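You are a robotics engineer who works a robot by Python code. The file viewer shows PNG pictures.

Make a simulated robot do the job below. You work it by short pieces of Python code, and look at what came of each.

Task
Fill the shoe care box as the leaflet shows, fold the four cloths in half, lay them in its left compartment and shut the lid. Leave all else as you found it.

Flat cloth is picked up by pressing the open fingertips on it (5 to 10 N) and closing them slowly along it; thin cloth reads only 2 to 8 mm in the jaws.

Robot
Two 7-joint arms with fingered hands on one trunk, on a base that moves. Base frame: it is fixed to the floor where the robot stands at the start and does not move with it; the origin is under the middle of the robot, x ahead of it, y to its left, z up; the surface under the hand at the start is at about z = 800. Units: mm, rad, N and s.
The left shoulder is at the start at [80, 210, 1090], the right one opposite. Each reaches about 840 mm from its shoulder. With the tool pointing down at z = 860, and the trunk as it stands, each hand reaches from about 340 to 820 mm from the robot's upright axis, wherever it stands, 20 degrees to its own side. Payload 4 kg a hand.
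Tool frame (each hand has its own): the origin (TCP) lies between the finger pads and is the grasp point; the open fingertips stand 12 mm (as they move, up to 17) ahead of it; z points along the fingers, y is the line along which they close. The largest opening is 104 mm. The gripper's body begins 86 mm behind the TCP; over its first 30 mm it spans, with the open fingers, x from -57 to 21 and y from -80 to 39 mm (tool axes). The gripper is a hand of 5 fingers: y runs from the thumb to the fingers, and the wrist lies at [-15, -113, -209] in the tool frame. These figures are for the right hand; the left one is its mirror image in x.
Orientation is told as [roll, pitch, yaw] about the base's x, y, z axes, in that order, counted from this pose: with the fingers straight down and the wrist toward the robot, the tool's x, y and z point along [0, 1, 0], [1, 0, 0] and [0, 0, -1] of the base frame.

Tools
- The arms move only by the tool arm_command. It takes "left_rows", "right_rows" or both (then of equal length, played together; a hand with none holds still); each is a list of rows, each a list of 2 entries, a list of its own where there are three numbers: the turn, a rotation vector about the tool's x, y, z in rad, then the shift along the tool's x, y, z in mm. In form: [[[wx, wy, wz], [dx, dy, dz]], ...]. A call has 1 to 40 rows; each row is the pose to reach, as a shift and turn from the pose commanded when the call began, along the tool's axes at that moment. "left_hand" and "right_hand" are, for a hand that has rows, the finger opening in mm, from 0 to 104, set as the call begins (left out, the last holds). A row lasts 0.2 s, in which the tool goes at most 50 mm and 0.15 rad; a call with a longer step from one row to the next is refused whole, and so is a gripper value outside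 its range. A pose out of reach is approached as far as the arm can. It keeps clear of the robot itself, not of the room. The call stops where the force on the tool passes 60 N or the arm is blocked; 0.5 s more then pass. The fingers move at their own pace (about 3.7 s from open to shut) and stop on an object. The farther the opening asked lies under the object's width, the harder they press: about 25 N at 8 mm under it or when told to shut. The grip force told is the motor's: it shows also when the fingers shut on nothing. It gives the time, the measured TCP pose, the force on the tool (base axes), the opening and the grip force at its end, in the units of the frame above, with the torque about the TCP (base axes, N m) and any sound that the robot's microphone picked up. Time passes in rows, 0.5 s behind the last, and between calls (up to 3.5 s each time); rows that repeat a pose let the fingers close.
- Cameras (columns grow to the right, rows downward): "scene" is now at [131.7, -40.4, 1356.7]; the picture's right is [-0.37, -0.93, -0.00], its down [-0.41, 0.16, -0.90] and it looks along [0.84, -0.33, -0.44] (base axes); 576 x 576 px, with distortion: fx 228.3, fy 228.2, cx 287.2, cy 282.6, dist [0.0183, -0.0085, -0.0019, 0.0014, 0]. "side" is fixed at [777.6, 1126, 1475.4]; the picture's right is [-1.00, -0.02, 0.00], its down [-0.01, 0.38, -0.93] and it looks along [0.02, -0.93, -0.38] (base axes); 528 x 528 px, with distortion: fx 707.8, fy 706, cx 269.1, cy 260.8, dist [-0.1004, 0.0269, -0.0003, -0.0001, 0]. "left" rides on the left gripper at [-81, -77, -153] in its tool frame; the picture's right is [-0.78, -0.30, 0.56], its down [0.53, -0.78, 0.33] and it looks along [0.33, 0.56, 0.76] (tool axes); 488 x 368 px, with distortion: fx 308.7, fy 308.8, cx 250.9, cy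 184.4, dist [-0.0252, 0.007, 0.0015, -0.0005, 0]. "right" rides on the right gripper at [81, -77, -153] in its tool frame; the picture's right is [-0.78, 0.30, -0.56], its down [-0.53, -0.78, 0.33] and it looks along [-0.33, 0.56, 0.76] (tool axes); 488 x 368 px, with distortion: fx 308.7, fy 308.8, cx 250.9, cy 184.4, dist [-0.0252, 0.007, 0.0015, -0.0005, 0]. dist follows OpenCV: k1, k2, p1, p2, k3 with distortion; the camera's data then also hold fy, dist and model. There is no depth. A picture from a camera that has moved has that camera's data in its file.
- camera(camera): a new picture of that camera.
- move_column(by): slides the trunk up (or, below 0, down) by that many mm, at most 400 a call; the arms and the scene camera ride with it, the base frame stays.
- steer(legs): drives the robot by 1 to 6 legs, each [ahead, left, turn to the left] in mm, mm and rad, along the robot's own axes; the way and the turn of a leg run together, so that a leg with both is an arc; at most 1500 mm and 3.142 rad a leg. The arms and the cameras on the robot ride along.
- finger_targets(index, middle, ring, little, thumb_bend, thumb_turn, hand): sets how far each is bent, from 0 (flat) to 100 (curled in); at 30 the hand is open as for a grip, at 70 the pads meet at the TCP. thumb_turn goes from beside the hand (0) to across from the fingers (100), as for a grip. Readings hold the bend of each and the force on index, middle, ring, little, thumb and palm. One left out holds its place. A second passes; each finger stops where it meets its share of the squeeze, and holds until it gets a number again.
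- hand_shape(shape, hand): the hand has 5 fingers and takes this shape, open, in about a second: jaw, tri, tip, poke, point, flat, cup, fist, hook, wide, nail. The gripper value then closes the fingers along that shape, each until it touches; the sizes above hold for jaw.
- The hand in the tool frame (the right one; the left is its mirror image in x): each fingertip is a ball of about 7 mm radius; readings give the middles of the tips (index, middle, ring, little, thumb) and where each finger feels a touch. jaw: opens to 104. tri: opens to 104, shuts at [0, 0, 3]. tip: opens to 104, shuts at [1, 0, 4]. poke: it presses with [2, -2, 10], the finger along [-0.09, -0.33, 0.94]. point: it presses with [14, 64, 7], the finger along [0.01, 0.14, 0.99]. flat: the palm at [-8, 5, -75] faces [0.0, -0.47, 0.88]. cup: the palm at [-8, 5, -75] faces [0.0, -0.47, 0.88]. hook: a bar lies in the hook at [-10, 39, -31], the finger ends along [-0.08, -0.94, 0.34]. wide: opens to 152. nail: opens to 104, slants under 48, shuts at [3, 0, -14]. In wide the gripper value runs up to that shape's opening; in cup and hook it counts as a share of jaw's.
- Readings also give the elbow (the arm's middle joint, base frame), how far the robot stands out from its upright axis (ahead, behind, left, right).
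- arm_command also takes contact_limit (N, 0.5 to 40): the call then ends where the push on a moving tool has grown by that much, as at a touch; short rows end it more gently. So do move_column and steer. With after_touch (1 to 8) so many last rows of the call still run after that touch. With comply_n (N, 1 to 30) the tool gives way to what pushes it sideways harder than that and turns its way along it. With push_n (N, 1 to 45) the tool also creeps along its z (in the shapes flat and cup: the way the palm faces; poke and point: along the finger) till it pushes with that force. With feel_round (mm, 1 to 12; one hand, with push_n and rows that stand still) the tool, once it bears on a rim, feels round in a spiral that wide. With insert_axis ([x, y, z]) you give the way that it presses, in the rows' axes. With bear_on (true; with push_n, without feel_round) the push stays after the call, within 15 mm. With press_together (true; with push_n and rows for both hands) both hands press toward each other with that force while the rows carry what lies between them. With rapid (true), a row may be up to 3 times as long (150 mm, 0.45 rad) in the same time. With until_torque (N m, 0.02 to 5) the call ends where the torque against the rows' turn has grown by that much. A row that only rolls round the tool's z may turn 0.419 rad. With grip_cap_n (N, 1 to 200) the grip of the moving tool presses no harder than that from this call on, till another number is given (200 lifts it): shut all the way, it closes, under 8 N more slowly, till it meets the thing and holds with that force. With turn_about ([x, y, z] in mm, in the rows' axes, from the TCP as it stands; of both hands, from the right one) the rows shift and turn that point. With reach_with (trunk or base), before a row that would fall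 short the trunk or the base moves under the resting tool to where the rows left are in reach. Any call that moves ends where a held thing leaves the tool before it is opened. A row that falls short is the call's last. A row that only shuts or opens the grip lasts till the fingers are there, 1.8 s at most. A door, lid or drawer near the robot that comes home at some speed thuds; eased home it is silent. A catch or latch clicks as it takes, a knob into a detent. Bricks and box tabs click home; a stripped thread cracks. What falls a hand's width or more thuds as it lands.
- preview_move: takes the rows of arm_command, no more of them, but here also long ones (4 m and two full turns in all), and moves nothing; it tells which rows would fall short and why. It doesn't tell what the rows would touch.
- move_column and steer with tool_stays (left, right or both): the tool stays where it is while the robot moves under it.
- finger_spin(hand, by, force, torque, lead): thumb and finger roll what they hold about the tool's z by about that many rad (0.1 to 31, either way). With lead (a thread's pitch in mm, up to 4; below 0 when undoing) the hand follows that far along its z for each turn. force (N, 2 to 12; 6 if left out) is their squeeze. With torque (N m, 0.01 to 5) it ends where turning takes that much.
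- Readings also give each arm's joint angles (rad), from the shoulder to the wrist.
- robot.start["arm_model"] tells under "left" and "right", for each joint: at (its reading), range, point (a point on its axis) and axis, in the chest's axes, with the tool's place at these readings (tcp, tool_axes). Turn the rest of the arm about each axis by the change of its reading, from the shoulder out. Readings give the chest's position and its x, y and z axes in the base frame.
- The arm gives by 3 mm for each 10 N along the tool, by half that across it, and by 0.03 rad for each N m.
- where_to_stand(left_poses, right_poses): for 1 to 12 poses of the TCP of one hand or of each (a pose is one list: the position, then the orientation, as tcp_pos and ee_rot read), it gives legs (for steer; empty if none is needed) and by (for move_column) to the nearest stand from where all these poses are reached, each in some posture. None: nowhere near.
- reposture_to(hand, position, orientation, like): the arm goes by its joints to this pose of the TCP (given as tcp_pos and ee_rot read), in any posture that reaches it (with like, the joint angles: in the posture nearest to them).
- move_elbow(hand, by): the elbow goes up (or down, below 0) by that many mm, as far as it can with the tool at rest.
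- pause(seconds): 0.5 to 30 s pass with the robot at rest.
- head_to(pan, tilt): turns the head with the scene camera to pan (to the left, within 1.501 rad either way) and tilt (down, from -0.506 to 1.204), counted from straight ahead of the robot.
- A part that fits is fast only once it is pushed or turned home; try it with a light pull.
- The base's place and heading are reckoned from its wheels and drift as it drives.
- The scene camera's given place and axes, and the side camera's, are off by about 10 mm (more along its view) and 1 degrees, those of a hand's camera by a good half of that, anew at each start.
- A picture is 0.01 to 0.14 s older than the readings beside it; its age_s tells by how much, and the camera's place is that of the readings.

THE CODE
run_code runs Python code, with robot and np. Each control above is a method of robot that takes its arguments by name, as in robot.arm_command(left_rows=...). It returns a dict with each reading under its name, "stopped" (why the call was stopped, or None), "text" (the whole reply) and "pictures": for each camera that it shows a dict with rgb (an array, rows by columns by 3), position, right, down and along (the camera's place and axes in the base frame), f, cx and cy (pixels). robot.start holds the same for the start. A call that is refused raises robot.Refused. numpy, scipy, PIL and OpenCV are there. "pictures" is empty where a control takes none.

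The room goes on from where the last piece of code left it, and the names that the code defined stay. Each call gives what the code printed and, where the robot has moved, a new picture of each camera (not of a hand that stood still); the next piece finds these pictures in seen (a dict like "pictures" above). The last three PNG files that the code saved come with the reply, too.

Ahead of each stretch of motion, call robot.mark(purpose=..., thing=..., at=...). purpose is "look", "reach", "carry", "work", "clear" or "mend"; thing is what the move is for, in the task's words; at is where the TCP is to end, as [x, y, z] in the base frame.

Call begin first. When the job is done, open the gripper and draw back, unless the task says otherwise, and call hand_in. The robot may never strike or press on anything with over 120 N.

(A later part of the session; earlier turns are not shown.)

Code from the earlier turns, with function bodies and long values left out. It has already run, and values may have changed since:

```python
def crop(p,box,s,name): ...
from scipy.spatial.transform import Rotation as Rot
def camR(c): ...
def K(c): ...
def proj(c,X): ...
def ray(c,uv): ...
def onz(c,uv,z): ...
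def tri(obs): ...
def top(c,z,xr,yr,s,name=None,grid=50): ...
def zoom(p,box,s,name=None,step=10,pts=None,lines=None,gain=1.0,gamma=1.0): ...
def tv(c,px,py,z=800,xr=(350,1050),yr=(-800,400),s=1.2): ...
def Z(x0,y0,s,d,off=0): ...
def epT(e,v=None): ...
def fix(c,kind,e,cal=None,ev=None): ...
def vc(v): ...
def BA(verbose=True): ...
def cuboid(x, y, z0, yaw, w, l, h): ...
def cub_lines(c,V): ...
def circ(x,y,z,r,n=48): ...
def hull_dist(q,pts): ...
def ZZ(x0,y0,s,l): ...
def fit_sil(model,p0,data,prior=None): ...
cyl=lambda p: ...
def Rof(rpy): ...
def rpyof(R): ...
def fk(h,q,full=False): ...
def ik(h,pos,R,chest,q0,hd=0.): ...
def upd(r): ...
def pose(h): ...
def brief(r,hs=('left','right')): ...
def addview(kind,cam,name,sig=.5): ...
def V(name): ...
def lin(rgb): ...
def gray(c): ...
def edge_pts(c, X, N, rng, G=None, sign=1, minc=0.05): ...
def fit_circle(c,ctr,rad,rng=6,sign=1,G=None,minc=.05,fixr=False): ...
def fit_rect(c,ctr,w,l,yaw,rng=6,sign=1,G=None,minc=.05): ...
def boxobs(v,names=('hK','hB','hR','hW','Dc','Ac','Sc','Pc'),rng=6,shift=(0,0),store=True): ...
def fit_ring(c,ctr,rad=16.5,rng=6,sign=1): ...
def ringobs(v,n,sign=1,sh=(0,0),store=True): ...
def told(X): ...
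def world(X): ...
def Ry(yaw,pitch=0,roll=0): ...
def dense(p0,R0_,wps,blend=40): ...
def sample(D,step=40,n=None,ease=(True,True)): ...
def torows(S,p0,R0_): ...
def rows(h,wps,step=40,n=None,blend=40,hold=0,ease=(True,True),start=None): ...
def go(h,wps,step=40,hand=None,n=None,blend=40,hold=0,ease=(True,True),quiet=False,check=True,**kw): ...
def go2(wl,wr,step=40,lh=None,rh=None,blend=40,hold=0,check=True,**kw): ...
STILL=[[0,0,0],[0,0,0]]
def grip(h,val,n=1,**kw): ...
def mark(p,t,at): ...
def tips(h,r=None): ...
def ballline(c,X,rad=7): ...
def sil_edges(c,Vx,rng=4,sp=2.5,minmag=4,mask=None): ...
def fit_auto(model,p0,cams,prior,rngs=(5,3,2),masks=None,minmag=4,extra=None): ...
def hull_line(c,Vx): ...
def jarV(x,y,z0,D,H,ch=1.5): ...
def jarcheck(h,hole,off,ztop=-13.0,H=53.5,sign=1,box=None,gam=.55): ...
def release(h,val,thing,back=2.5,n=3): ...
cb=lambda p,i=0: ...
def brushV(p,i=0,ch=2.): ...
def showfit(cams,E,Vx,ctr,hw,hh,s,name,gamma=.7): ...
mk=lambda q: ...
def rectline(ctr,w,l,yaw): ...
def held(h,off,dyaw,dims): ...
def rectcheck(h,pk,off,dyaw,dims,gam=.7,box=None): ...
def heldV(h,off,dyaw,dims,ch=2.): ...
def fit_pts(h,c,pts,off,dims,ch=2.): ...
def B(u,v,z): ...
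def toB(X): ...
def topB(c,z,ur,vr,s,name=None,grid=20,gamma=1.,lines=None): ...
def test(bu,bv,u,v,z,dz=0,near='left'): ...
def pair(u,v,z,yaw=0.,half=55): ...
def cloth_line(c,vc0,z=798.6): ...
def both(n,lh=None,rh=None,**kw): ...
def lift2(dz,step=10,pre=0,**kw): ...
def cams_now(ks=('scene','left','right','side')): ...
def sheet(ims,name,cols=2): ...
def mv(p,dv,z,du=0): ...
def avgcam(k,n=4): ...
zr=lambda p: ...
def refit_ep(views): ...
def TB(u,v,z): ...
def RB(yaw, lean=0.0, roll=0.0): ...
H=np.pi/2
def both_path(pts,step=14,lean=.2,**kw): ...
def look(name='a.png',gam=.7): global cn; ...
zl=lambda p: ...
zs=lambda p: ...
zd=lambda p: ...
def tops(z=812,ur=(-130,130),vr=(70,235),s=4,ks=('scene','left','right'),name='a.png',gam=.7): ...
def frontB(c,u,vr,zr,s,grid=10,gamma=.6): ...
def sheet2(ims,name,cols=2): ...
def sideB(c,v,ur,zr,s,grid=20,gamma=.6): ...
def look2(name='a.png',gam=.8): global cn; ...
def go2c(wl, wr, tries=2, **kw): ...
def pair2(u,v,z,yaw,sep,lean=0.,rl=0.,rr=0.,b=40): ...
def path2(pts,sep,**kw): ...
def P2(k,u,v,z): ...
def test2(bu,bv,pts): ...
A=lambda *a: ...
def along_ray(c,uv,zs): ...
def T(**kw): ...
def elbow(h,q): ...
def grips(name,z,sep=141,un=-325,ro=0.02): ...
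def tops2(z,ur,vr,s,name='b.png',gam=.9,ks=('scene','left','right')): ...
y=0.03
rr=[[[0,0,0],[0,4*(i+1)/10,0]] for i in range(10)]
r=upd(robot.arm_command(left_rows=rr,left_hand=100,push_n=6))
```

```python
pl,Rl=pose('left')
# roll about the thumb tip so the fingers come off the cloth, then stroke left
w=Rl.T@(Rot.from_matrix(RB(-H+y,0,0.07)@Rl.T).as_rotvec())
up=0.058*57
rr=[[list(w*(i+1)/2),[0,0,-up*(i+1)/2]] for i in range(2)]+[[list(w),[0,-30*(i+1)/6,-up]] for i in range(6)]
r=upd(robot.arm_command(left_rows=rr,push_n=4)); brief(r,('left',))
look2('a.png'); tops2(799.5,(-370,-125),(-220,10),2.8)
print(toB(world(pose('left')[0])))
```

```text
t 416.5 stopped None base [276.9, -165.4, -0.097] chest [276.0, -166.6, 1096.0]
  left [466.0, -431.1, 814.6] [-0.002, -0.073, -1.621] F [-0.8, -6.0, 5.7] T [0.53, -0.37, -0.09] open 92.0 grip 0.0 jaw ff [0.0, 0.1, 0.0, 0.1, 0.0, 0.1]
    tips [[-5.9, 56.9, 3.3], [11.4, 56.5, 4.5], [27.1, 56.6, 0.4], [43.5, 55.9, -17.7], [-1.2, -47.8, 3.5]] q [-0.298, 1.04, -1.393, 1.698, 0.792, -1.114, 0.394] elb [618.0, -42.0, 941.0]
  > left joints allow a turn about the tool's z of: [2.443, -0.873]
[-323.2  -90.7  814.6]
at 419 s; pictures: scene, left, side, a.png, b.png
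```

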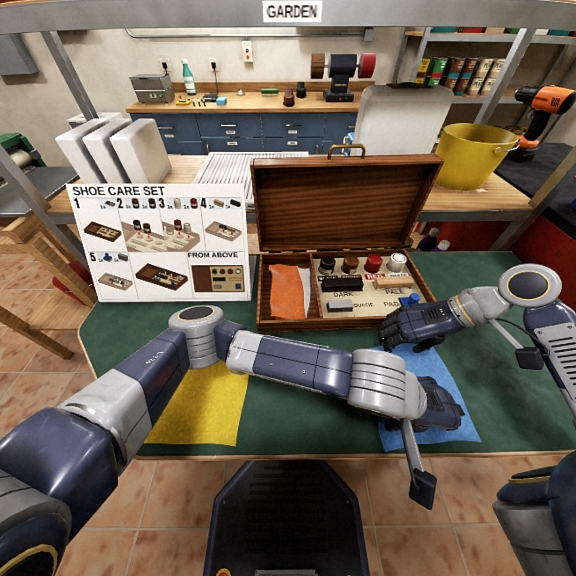

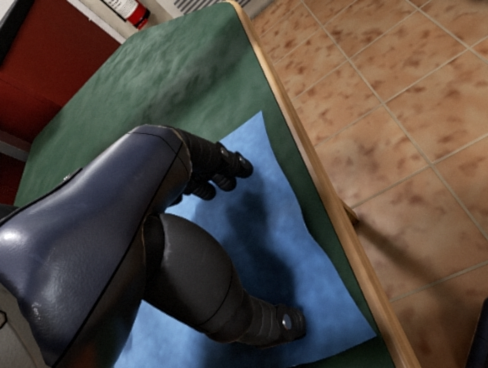

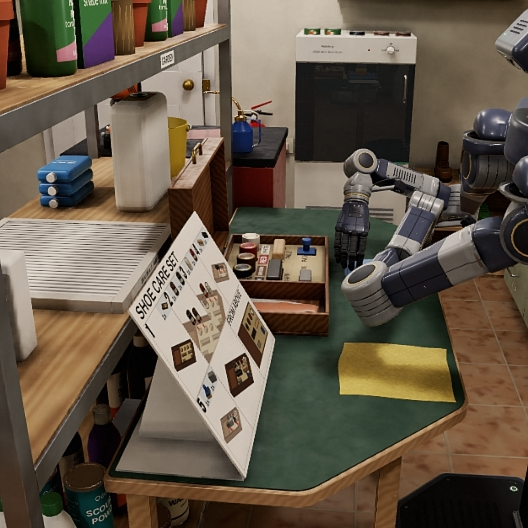

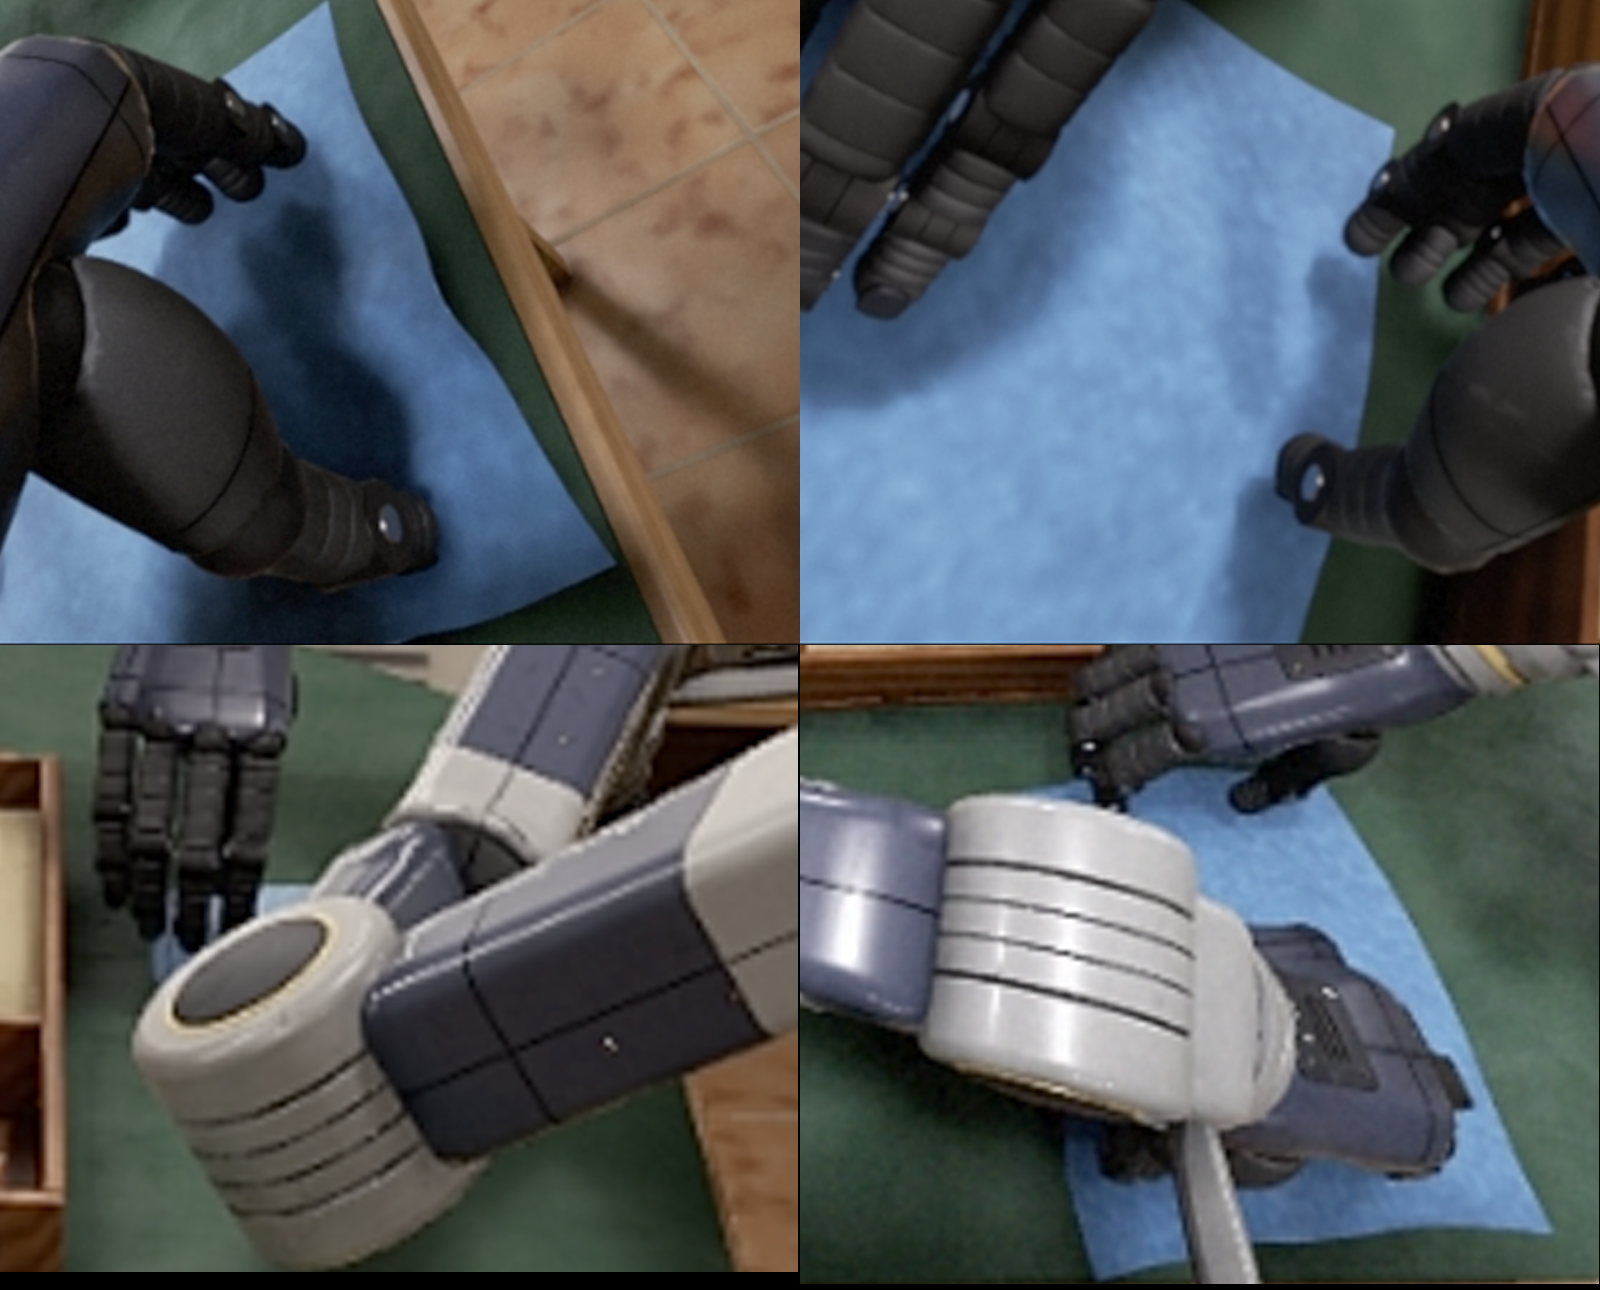

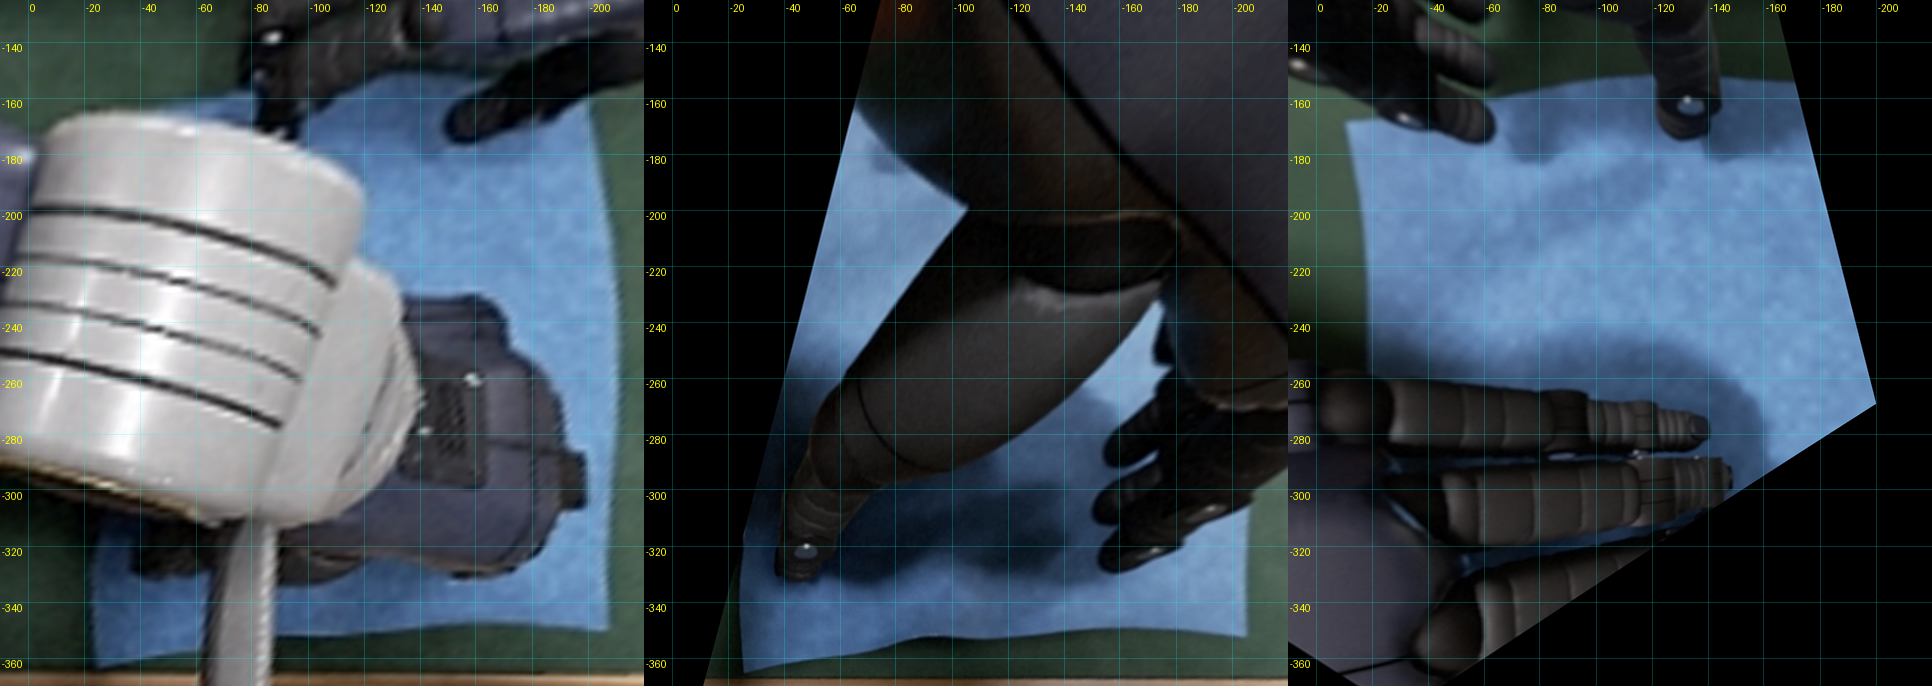

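```python
mark('reach','blue cloth',B(-324,-112,813))
y=0.17
r=go('left',[(TB(-323,-91,830),RB(-H+.05,0,0.04),6),(TB(-324,-111,826),RB(-H+y,0.05,0.01))],n=7,hand=41,hold=3)
if r['stopped']: r=go('left',[(TB(-324,-111,826),RB(-H+y,0.05,0.01))],n=5,hold=3)
look2('a.png'); tops2(799.5,(-370,-125),(-220,10),2.8)
print(toB(world(pose('left')[0])))
```

```text
rows 10
t 422.8 stopped None base [276.9, -165.4, -0.099] chest [276.2, -166.5, 1096.0]
  left [463.2, -450.2, 823.4] [0.047, -0.019, -1.485] F [-0.6, 0.9, 0.2] T [-0.12, -0.01, -0.07] open 39.8 grip 0.0 jaw ff [0.1, 0.0, 0.0, 0.1, 0.0, 0.0]
    tips [[-5.8, 27.9, 3.6], [10.8, 26.5, 3.8], [27.1, 27.5, -0.1], [42.3, 30.1, -11.4], [0.4, -28.1, 2.9]] q [-0.452, 1.105, -1.354, 1.628, 0.702, -1.253, 0.588] elb [611.0, -84.0, 958.0]
  > left joints allow a turn about the tool's z of: [2.094, -0.349]
[-324.4 -110.   823.4]
at 423 s; pictures: scene, left, side, a.png, b.png
```

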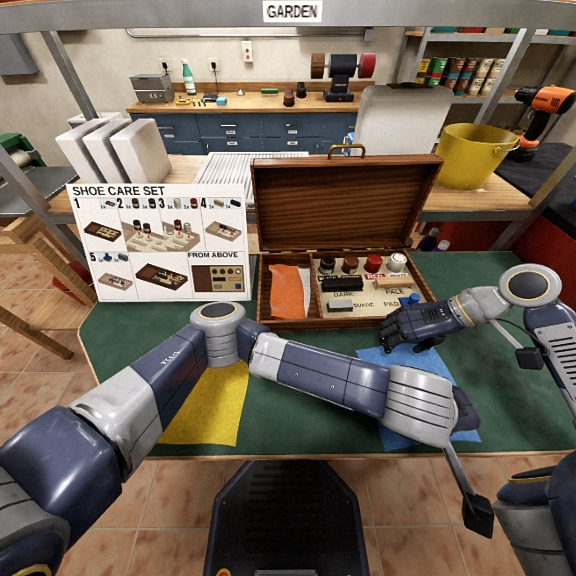

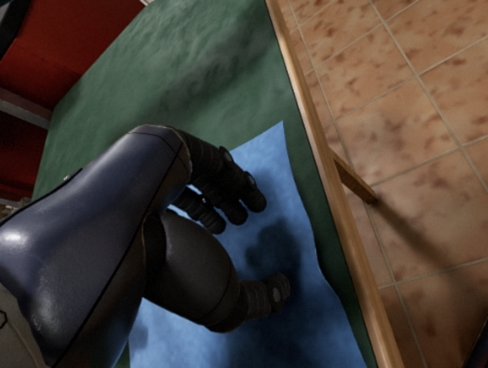

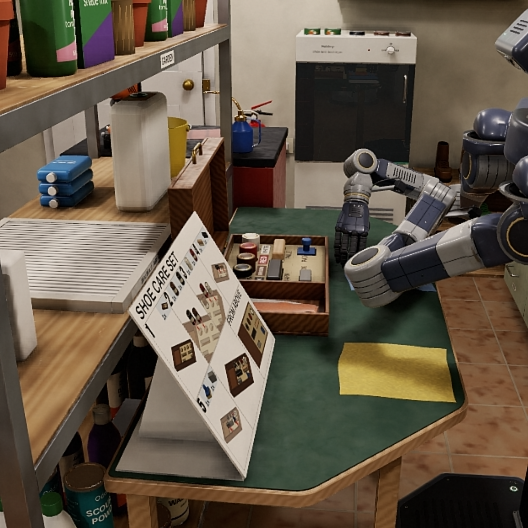

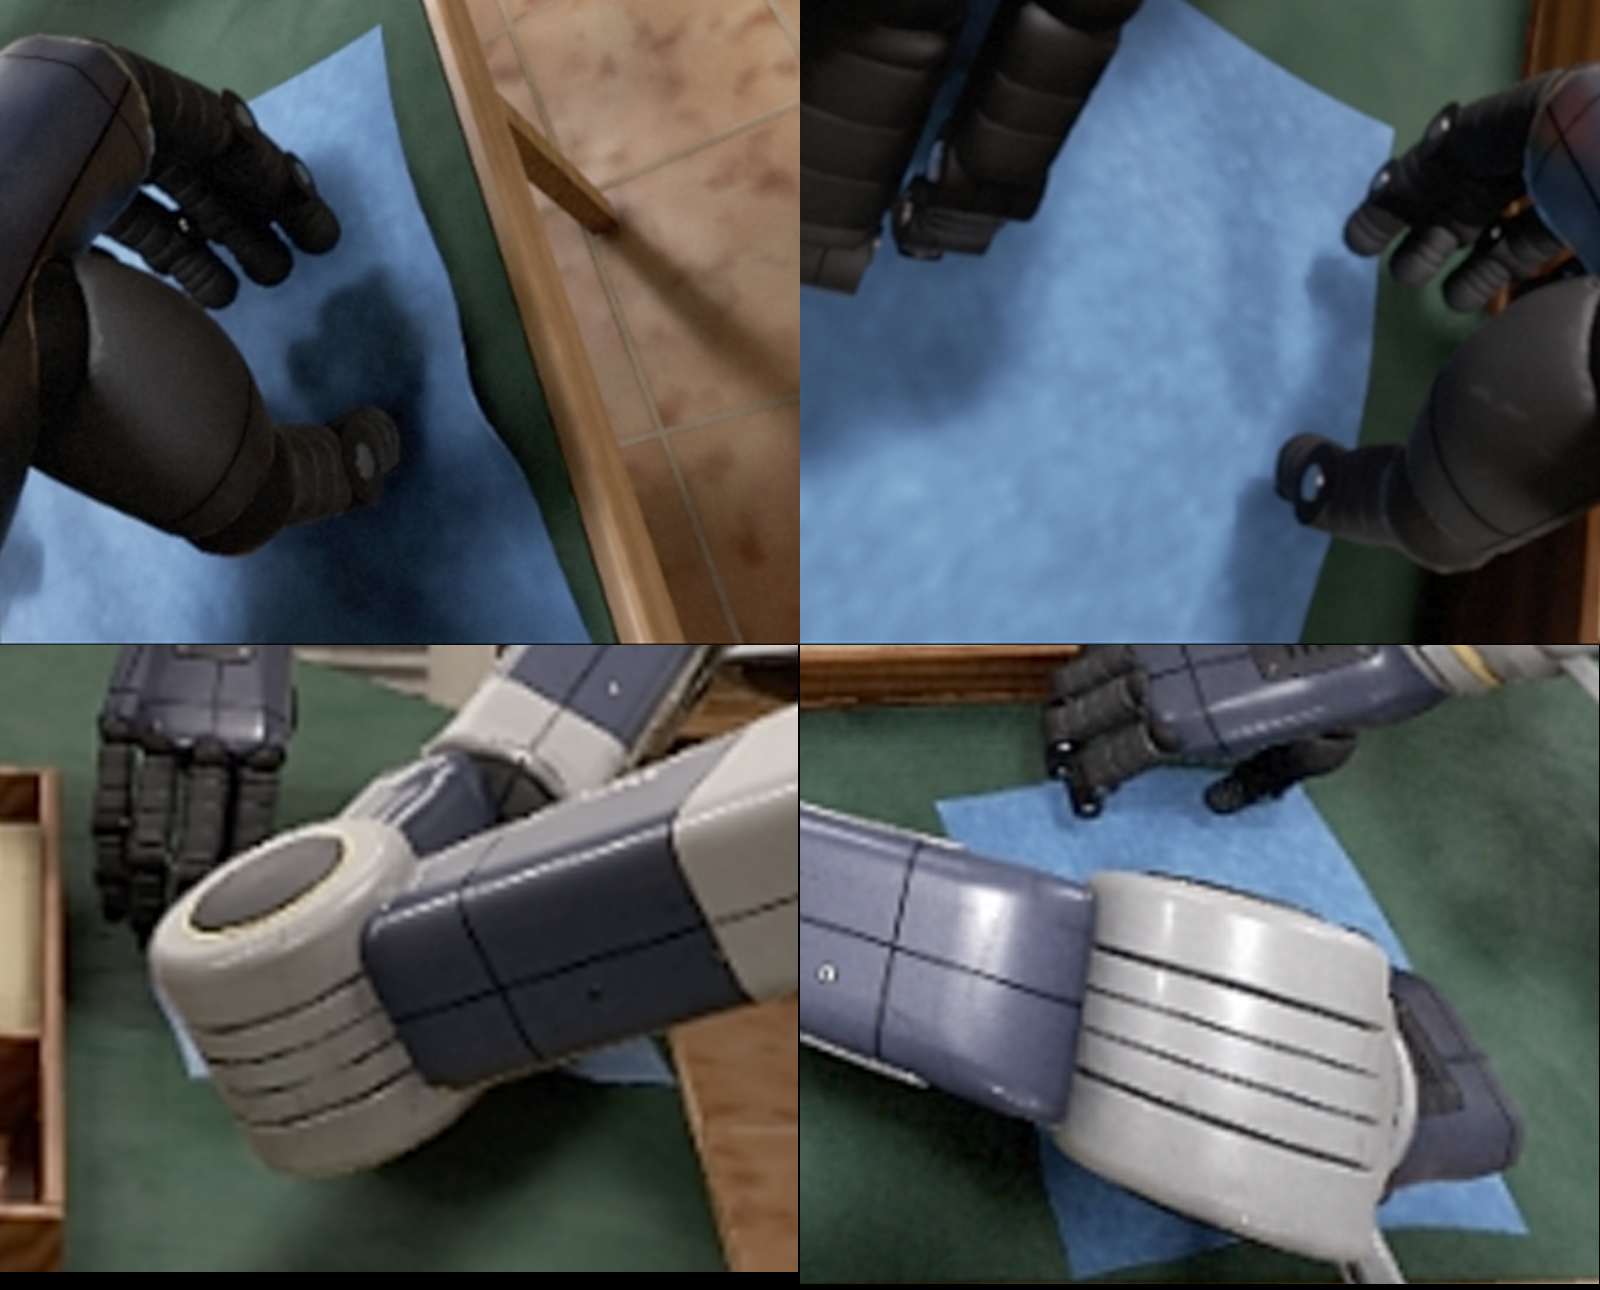

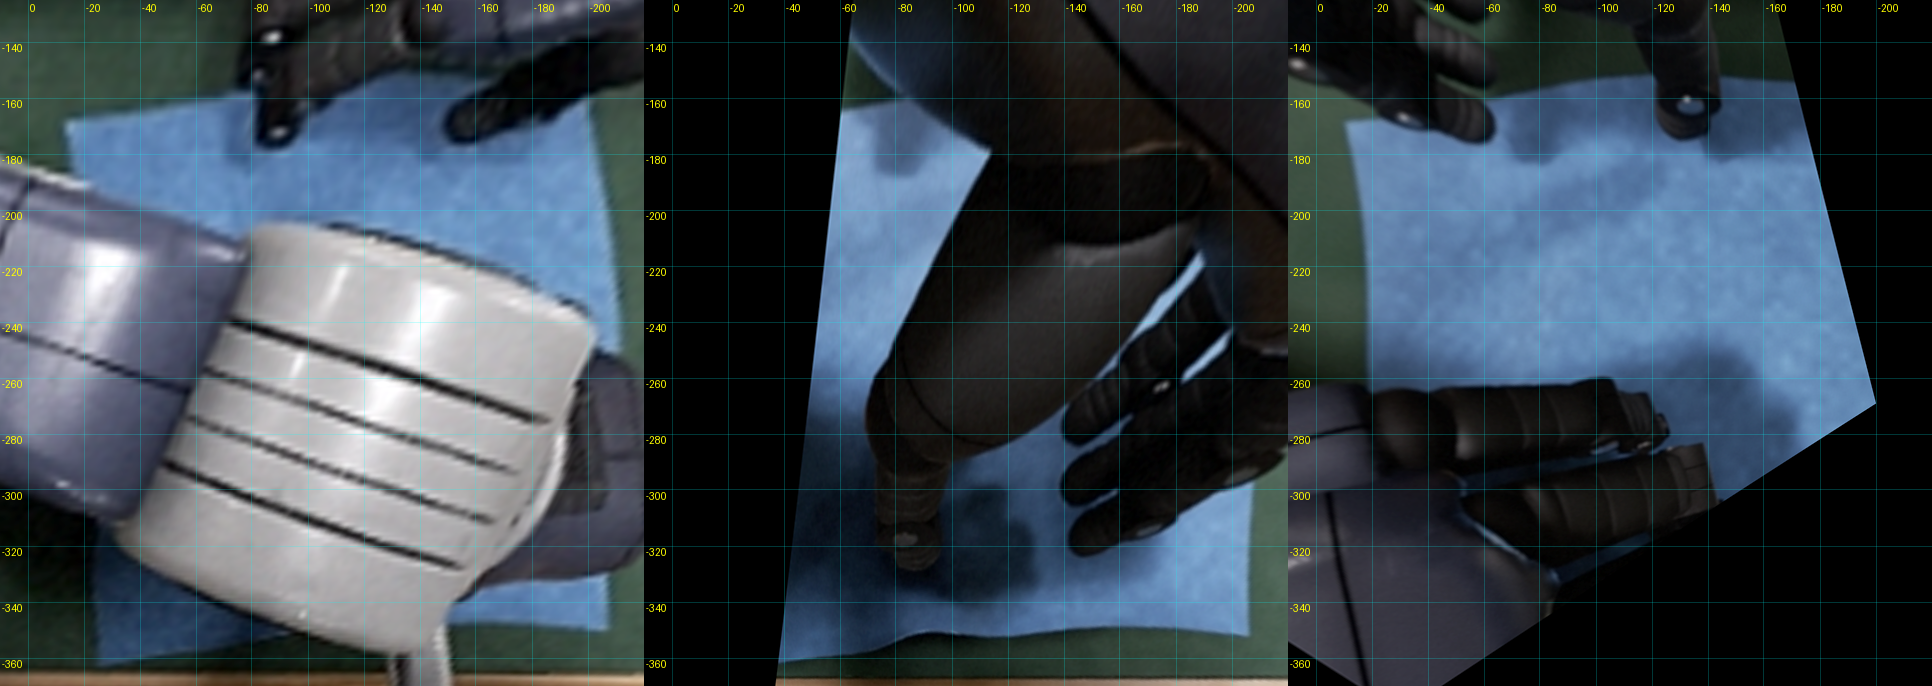

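```python
r=go('left',[(TB(-324,-113,813.3),RB(-H+y,0.05,0.005))],n=3)
mark('work','blue cloth',B(-324,-113,836))
r=upd(robot.arm_command(left_rows=[STILL]*3,push_n=6)); brief(r,('left',))
cn0=cams_now()
r=upd(robot.arm_command(left_rows=[STILL]*2,left_hand=26,push_n=6,grip_cap_n=20)); brief(r,('left',))
look2('a.png'); tops2(799.5,(-370,-125),(-220,10),2.8)
print(toB(world(pose('left')[0])))
```

```text
rows 3
t 423.9 stopped None base [276.9, -165.4, -0.097] chest [276.2, -166.4, 1096.0]
  left [463.8, -452.3, 812.8] [0.049, -0.01, -1.485] F [-1.2, -1.1, 0.6] T [0.17, -0.25, -0.02] open 39.8 grip 0.0 jaw ff [0.0, 0.1, 0.1, 0.0, 0.0, 0.1]
    tips [[-5.8, 27.9, 3.6], [10.8, 26.5, 3.8], [27.1, 27.5, -0.1], [42.3, 30.1, -11.4], [0.4, -28.1, 2.9]] q [-0.459, 1.091, -1.363, 1.602, 0.693, -1.236, 0.579] elb [608.0, -84.1, 954.0]
  > left joints allow a turn about the tool's z of: [1.92, -0.349]
t 424.8 stopped None base [276.8, -165.4, -0.099] chest [275.8, -166.0, 1096.1]
  left [463.5, -453.6, 811.9] [0.047, -0.014, -1.487] F [-1.4, 0.5, 7.4] T [0.05, -0.17, -0.02] open 40.2 grip 0.0 jaw ff [0.0, 0.0, 0.1, 0.0, 3.6, 0.1]
    tips [[-6.2, 27.0, 3.8], [10.8, 26.5, 3.8], [27.1, 27.5, -0.1], [42.3, 30.1, -11.4], [-0.5, -28.7, 2.9]] q [-0.461, 1.087, -1.363, 1.597, 0.691, -1.229, 0.576] elb [608.0, -84.0, 953.0]
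  > left_touch: [-, -, -, -, [-2.5, -31.9, 11.8]]
  > left joints allow a turn about the tool's z of: [1.745, -0.349]
t 426.9 stopped None base [276.9, -165.4, -0.099] chest [276.0, -166.3, 1096.1]
  left [463.4, -453.6, 810.8] [0.047, -0.016, -1.487] F [-0.7, -1.7, 6.2] T [0.03, -0.28, 0.07] open 15.6 grip 1.0 jaw ff [0.1, 0.0, 0.0, 0.1, 1.8, 0.1]
    tips [[-5.7, 11.1, 3.1], [11.4, 12.3, 3.8], [26.5, 8.6, 1.0], [42.2, 10.5, -11.5], [-1.2, -11.7, 1.3]] q [-0.459, 1.084, -1.365, 1.599, 0.684, -1.227, 0.578] elb [608.0, -84.0, 952.0]
  > left_touch: [-, -, -, -, [-4.7, -14.6, 11.1]]
  > left joints allow a turn about the tool's z of: [1.745, -0.349]
[-323.9 -113.4  810.8]
at 427 s; pictures: scene, left, side, a.png, b.png
```

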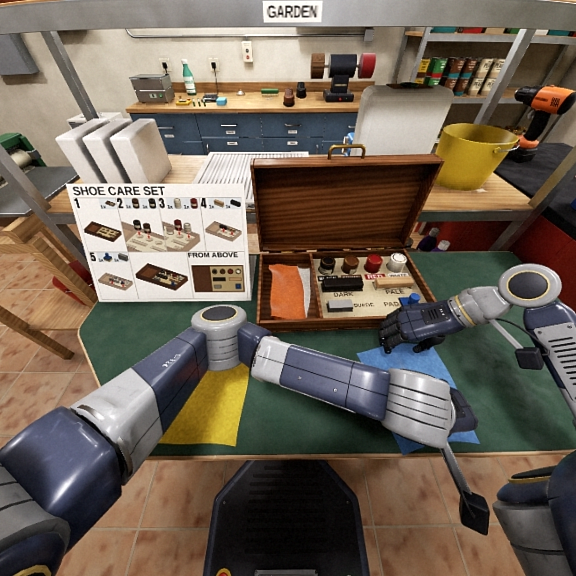

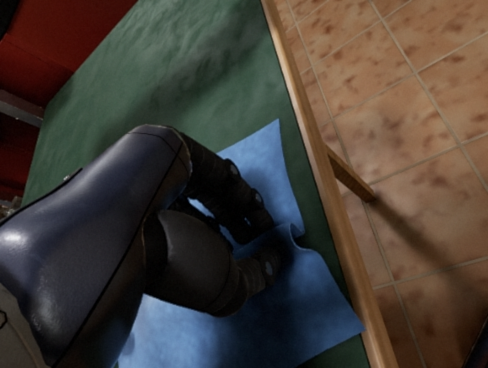

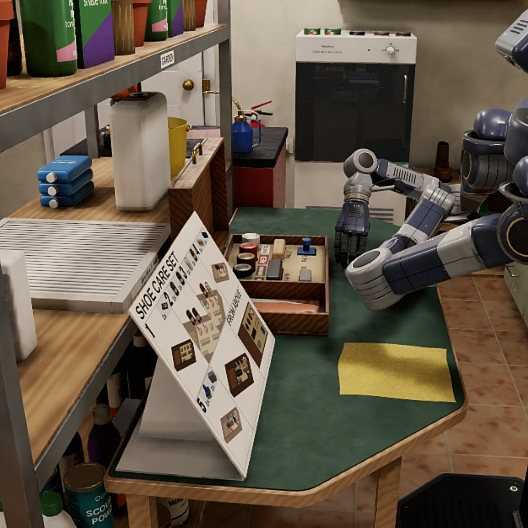

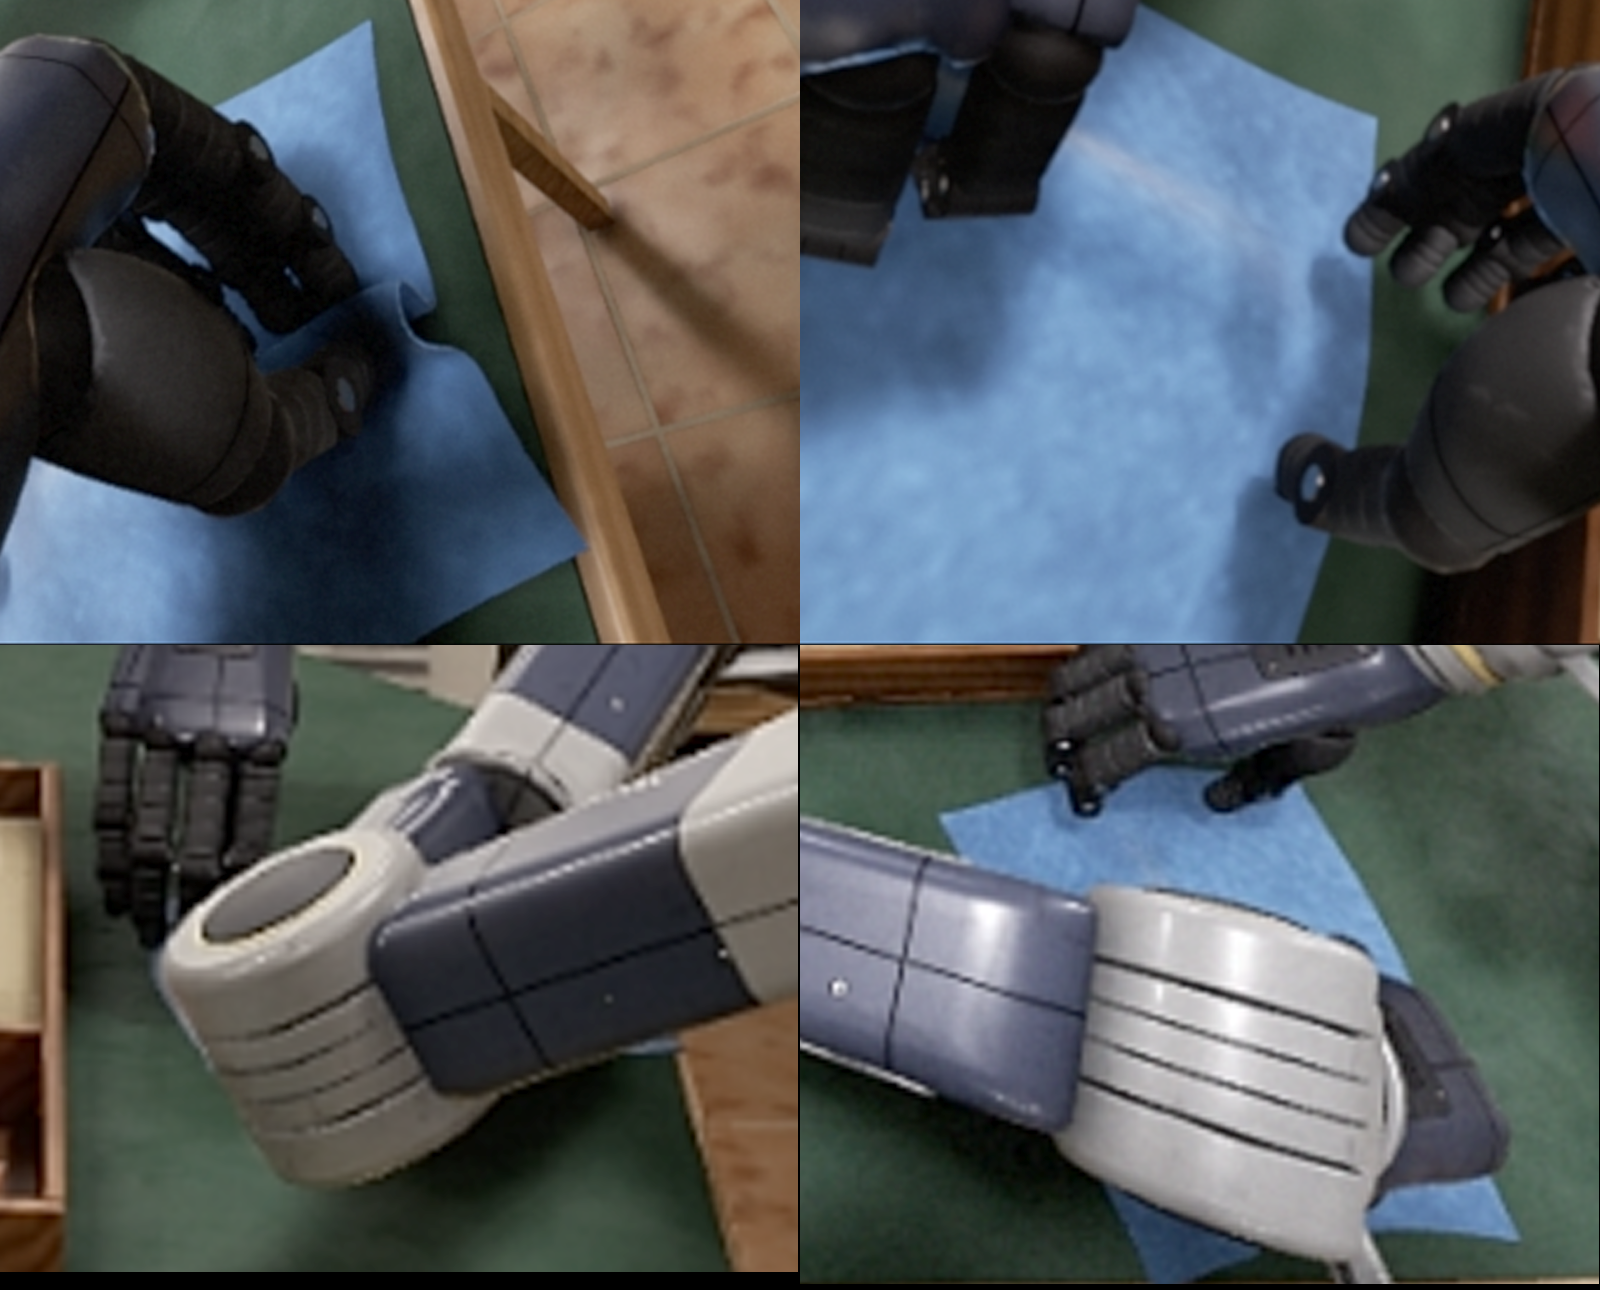

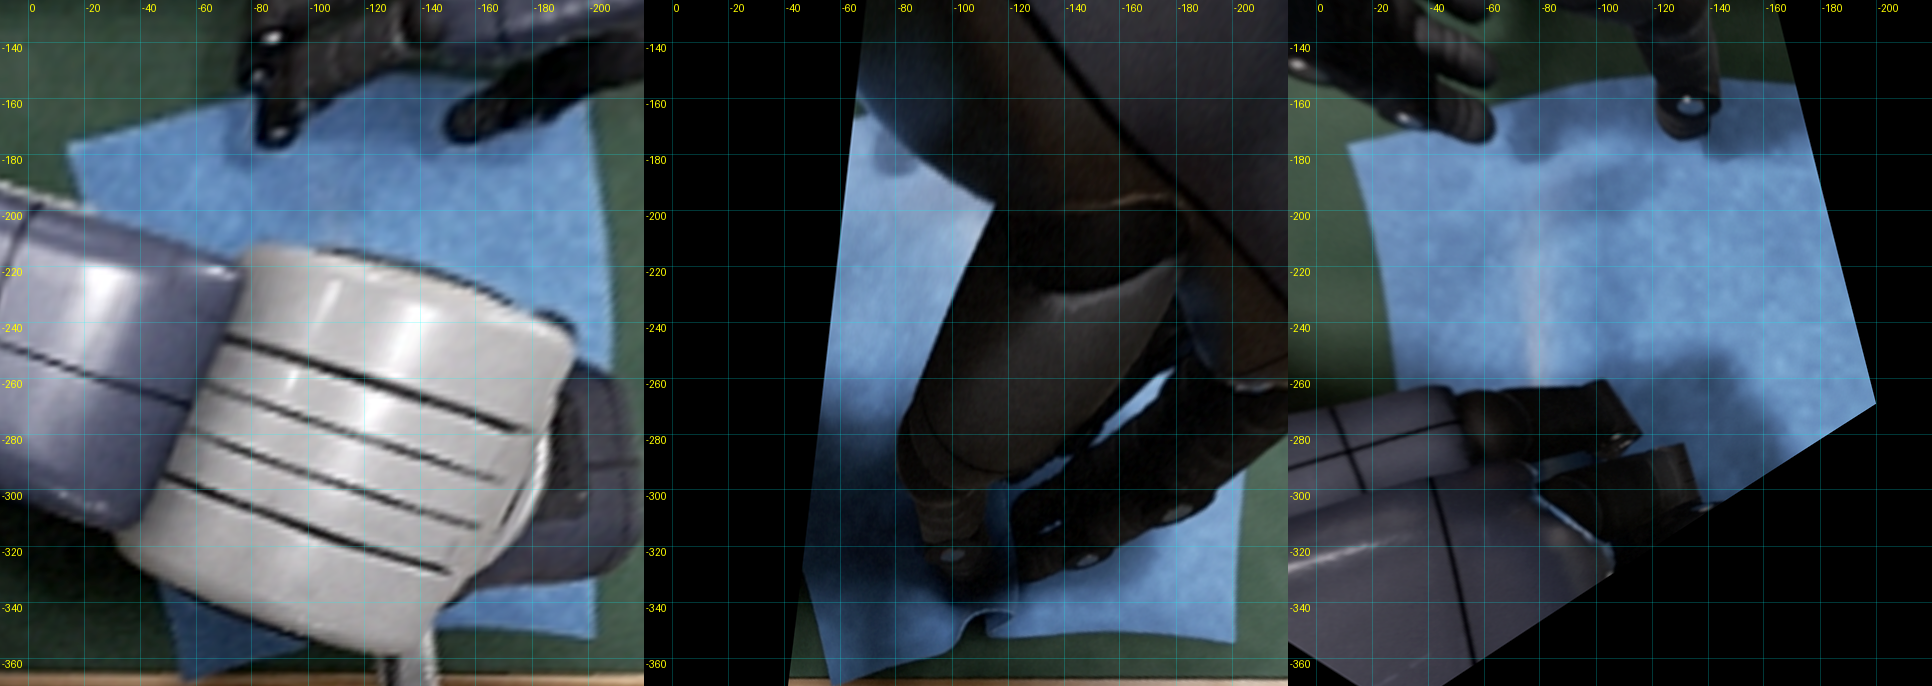

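```python
mark('mend','blue cloth',B(-324,-100,812))
pl,Rl=pose('left')
d=Rl.T@(TB(-324,-96,810.8)-pl)
rr=[[[0,0,0],list(d*(i+1)/12)] for i in range(12)]
r=upd(robot.arm_command(left_rows=rr,left_hand=92,push_n=5)); brief(r,('left',))
look2('a.png'); tops2(799.5,(-370,-125),(-220,10),2.8)
print(toB(world(pose('left')[0])))
```

```text
t 429.8 stopped None base [276.9, -165.5, -0.099] chest [275.9, -166.5, 1096.0]
  left [465.2, -436.2, 810.9] [0.047, -0.009, -1.485] F [-1.7, -2.0, 4.9] T [0.15, -0.34, -0.04] open 91.0 grip 0.0 jaw ff [0.1, 0.0, 0.1, 0.0, 0.1, 0.0]
    tips [[-6.2, 53.3, 4.2], [11.1, 51.1, 4.5], [27.1, 52.9, 1.5], [42.7, 52.9, -17.1], [0.0, -53.3, 2.9]] q [-0.408, 1.063, -1.377, 1.665, 0.677, -1.253, 0.579] elb [611.0, -70.0, 947.0]
  > left joints allow a turn about the tool's z of: [2.094, -0.524]
[-323.6  -95.9  810.9]
at 430 s; pictures: scene, left, side, a.png, b.png
```

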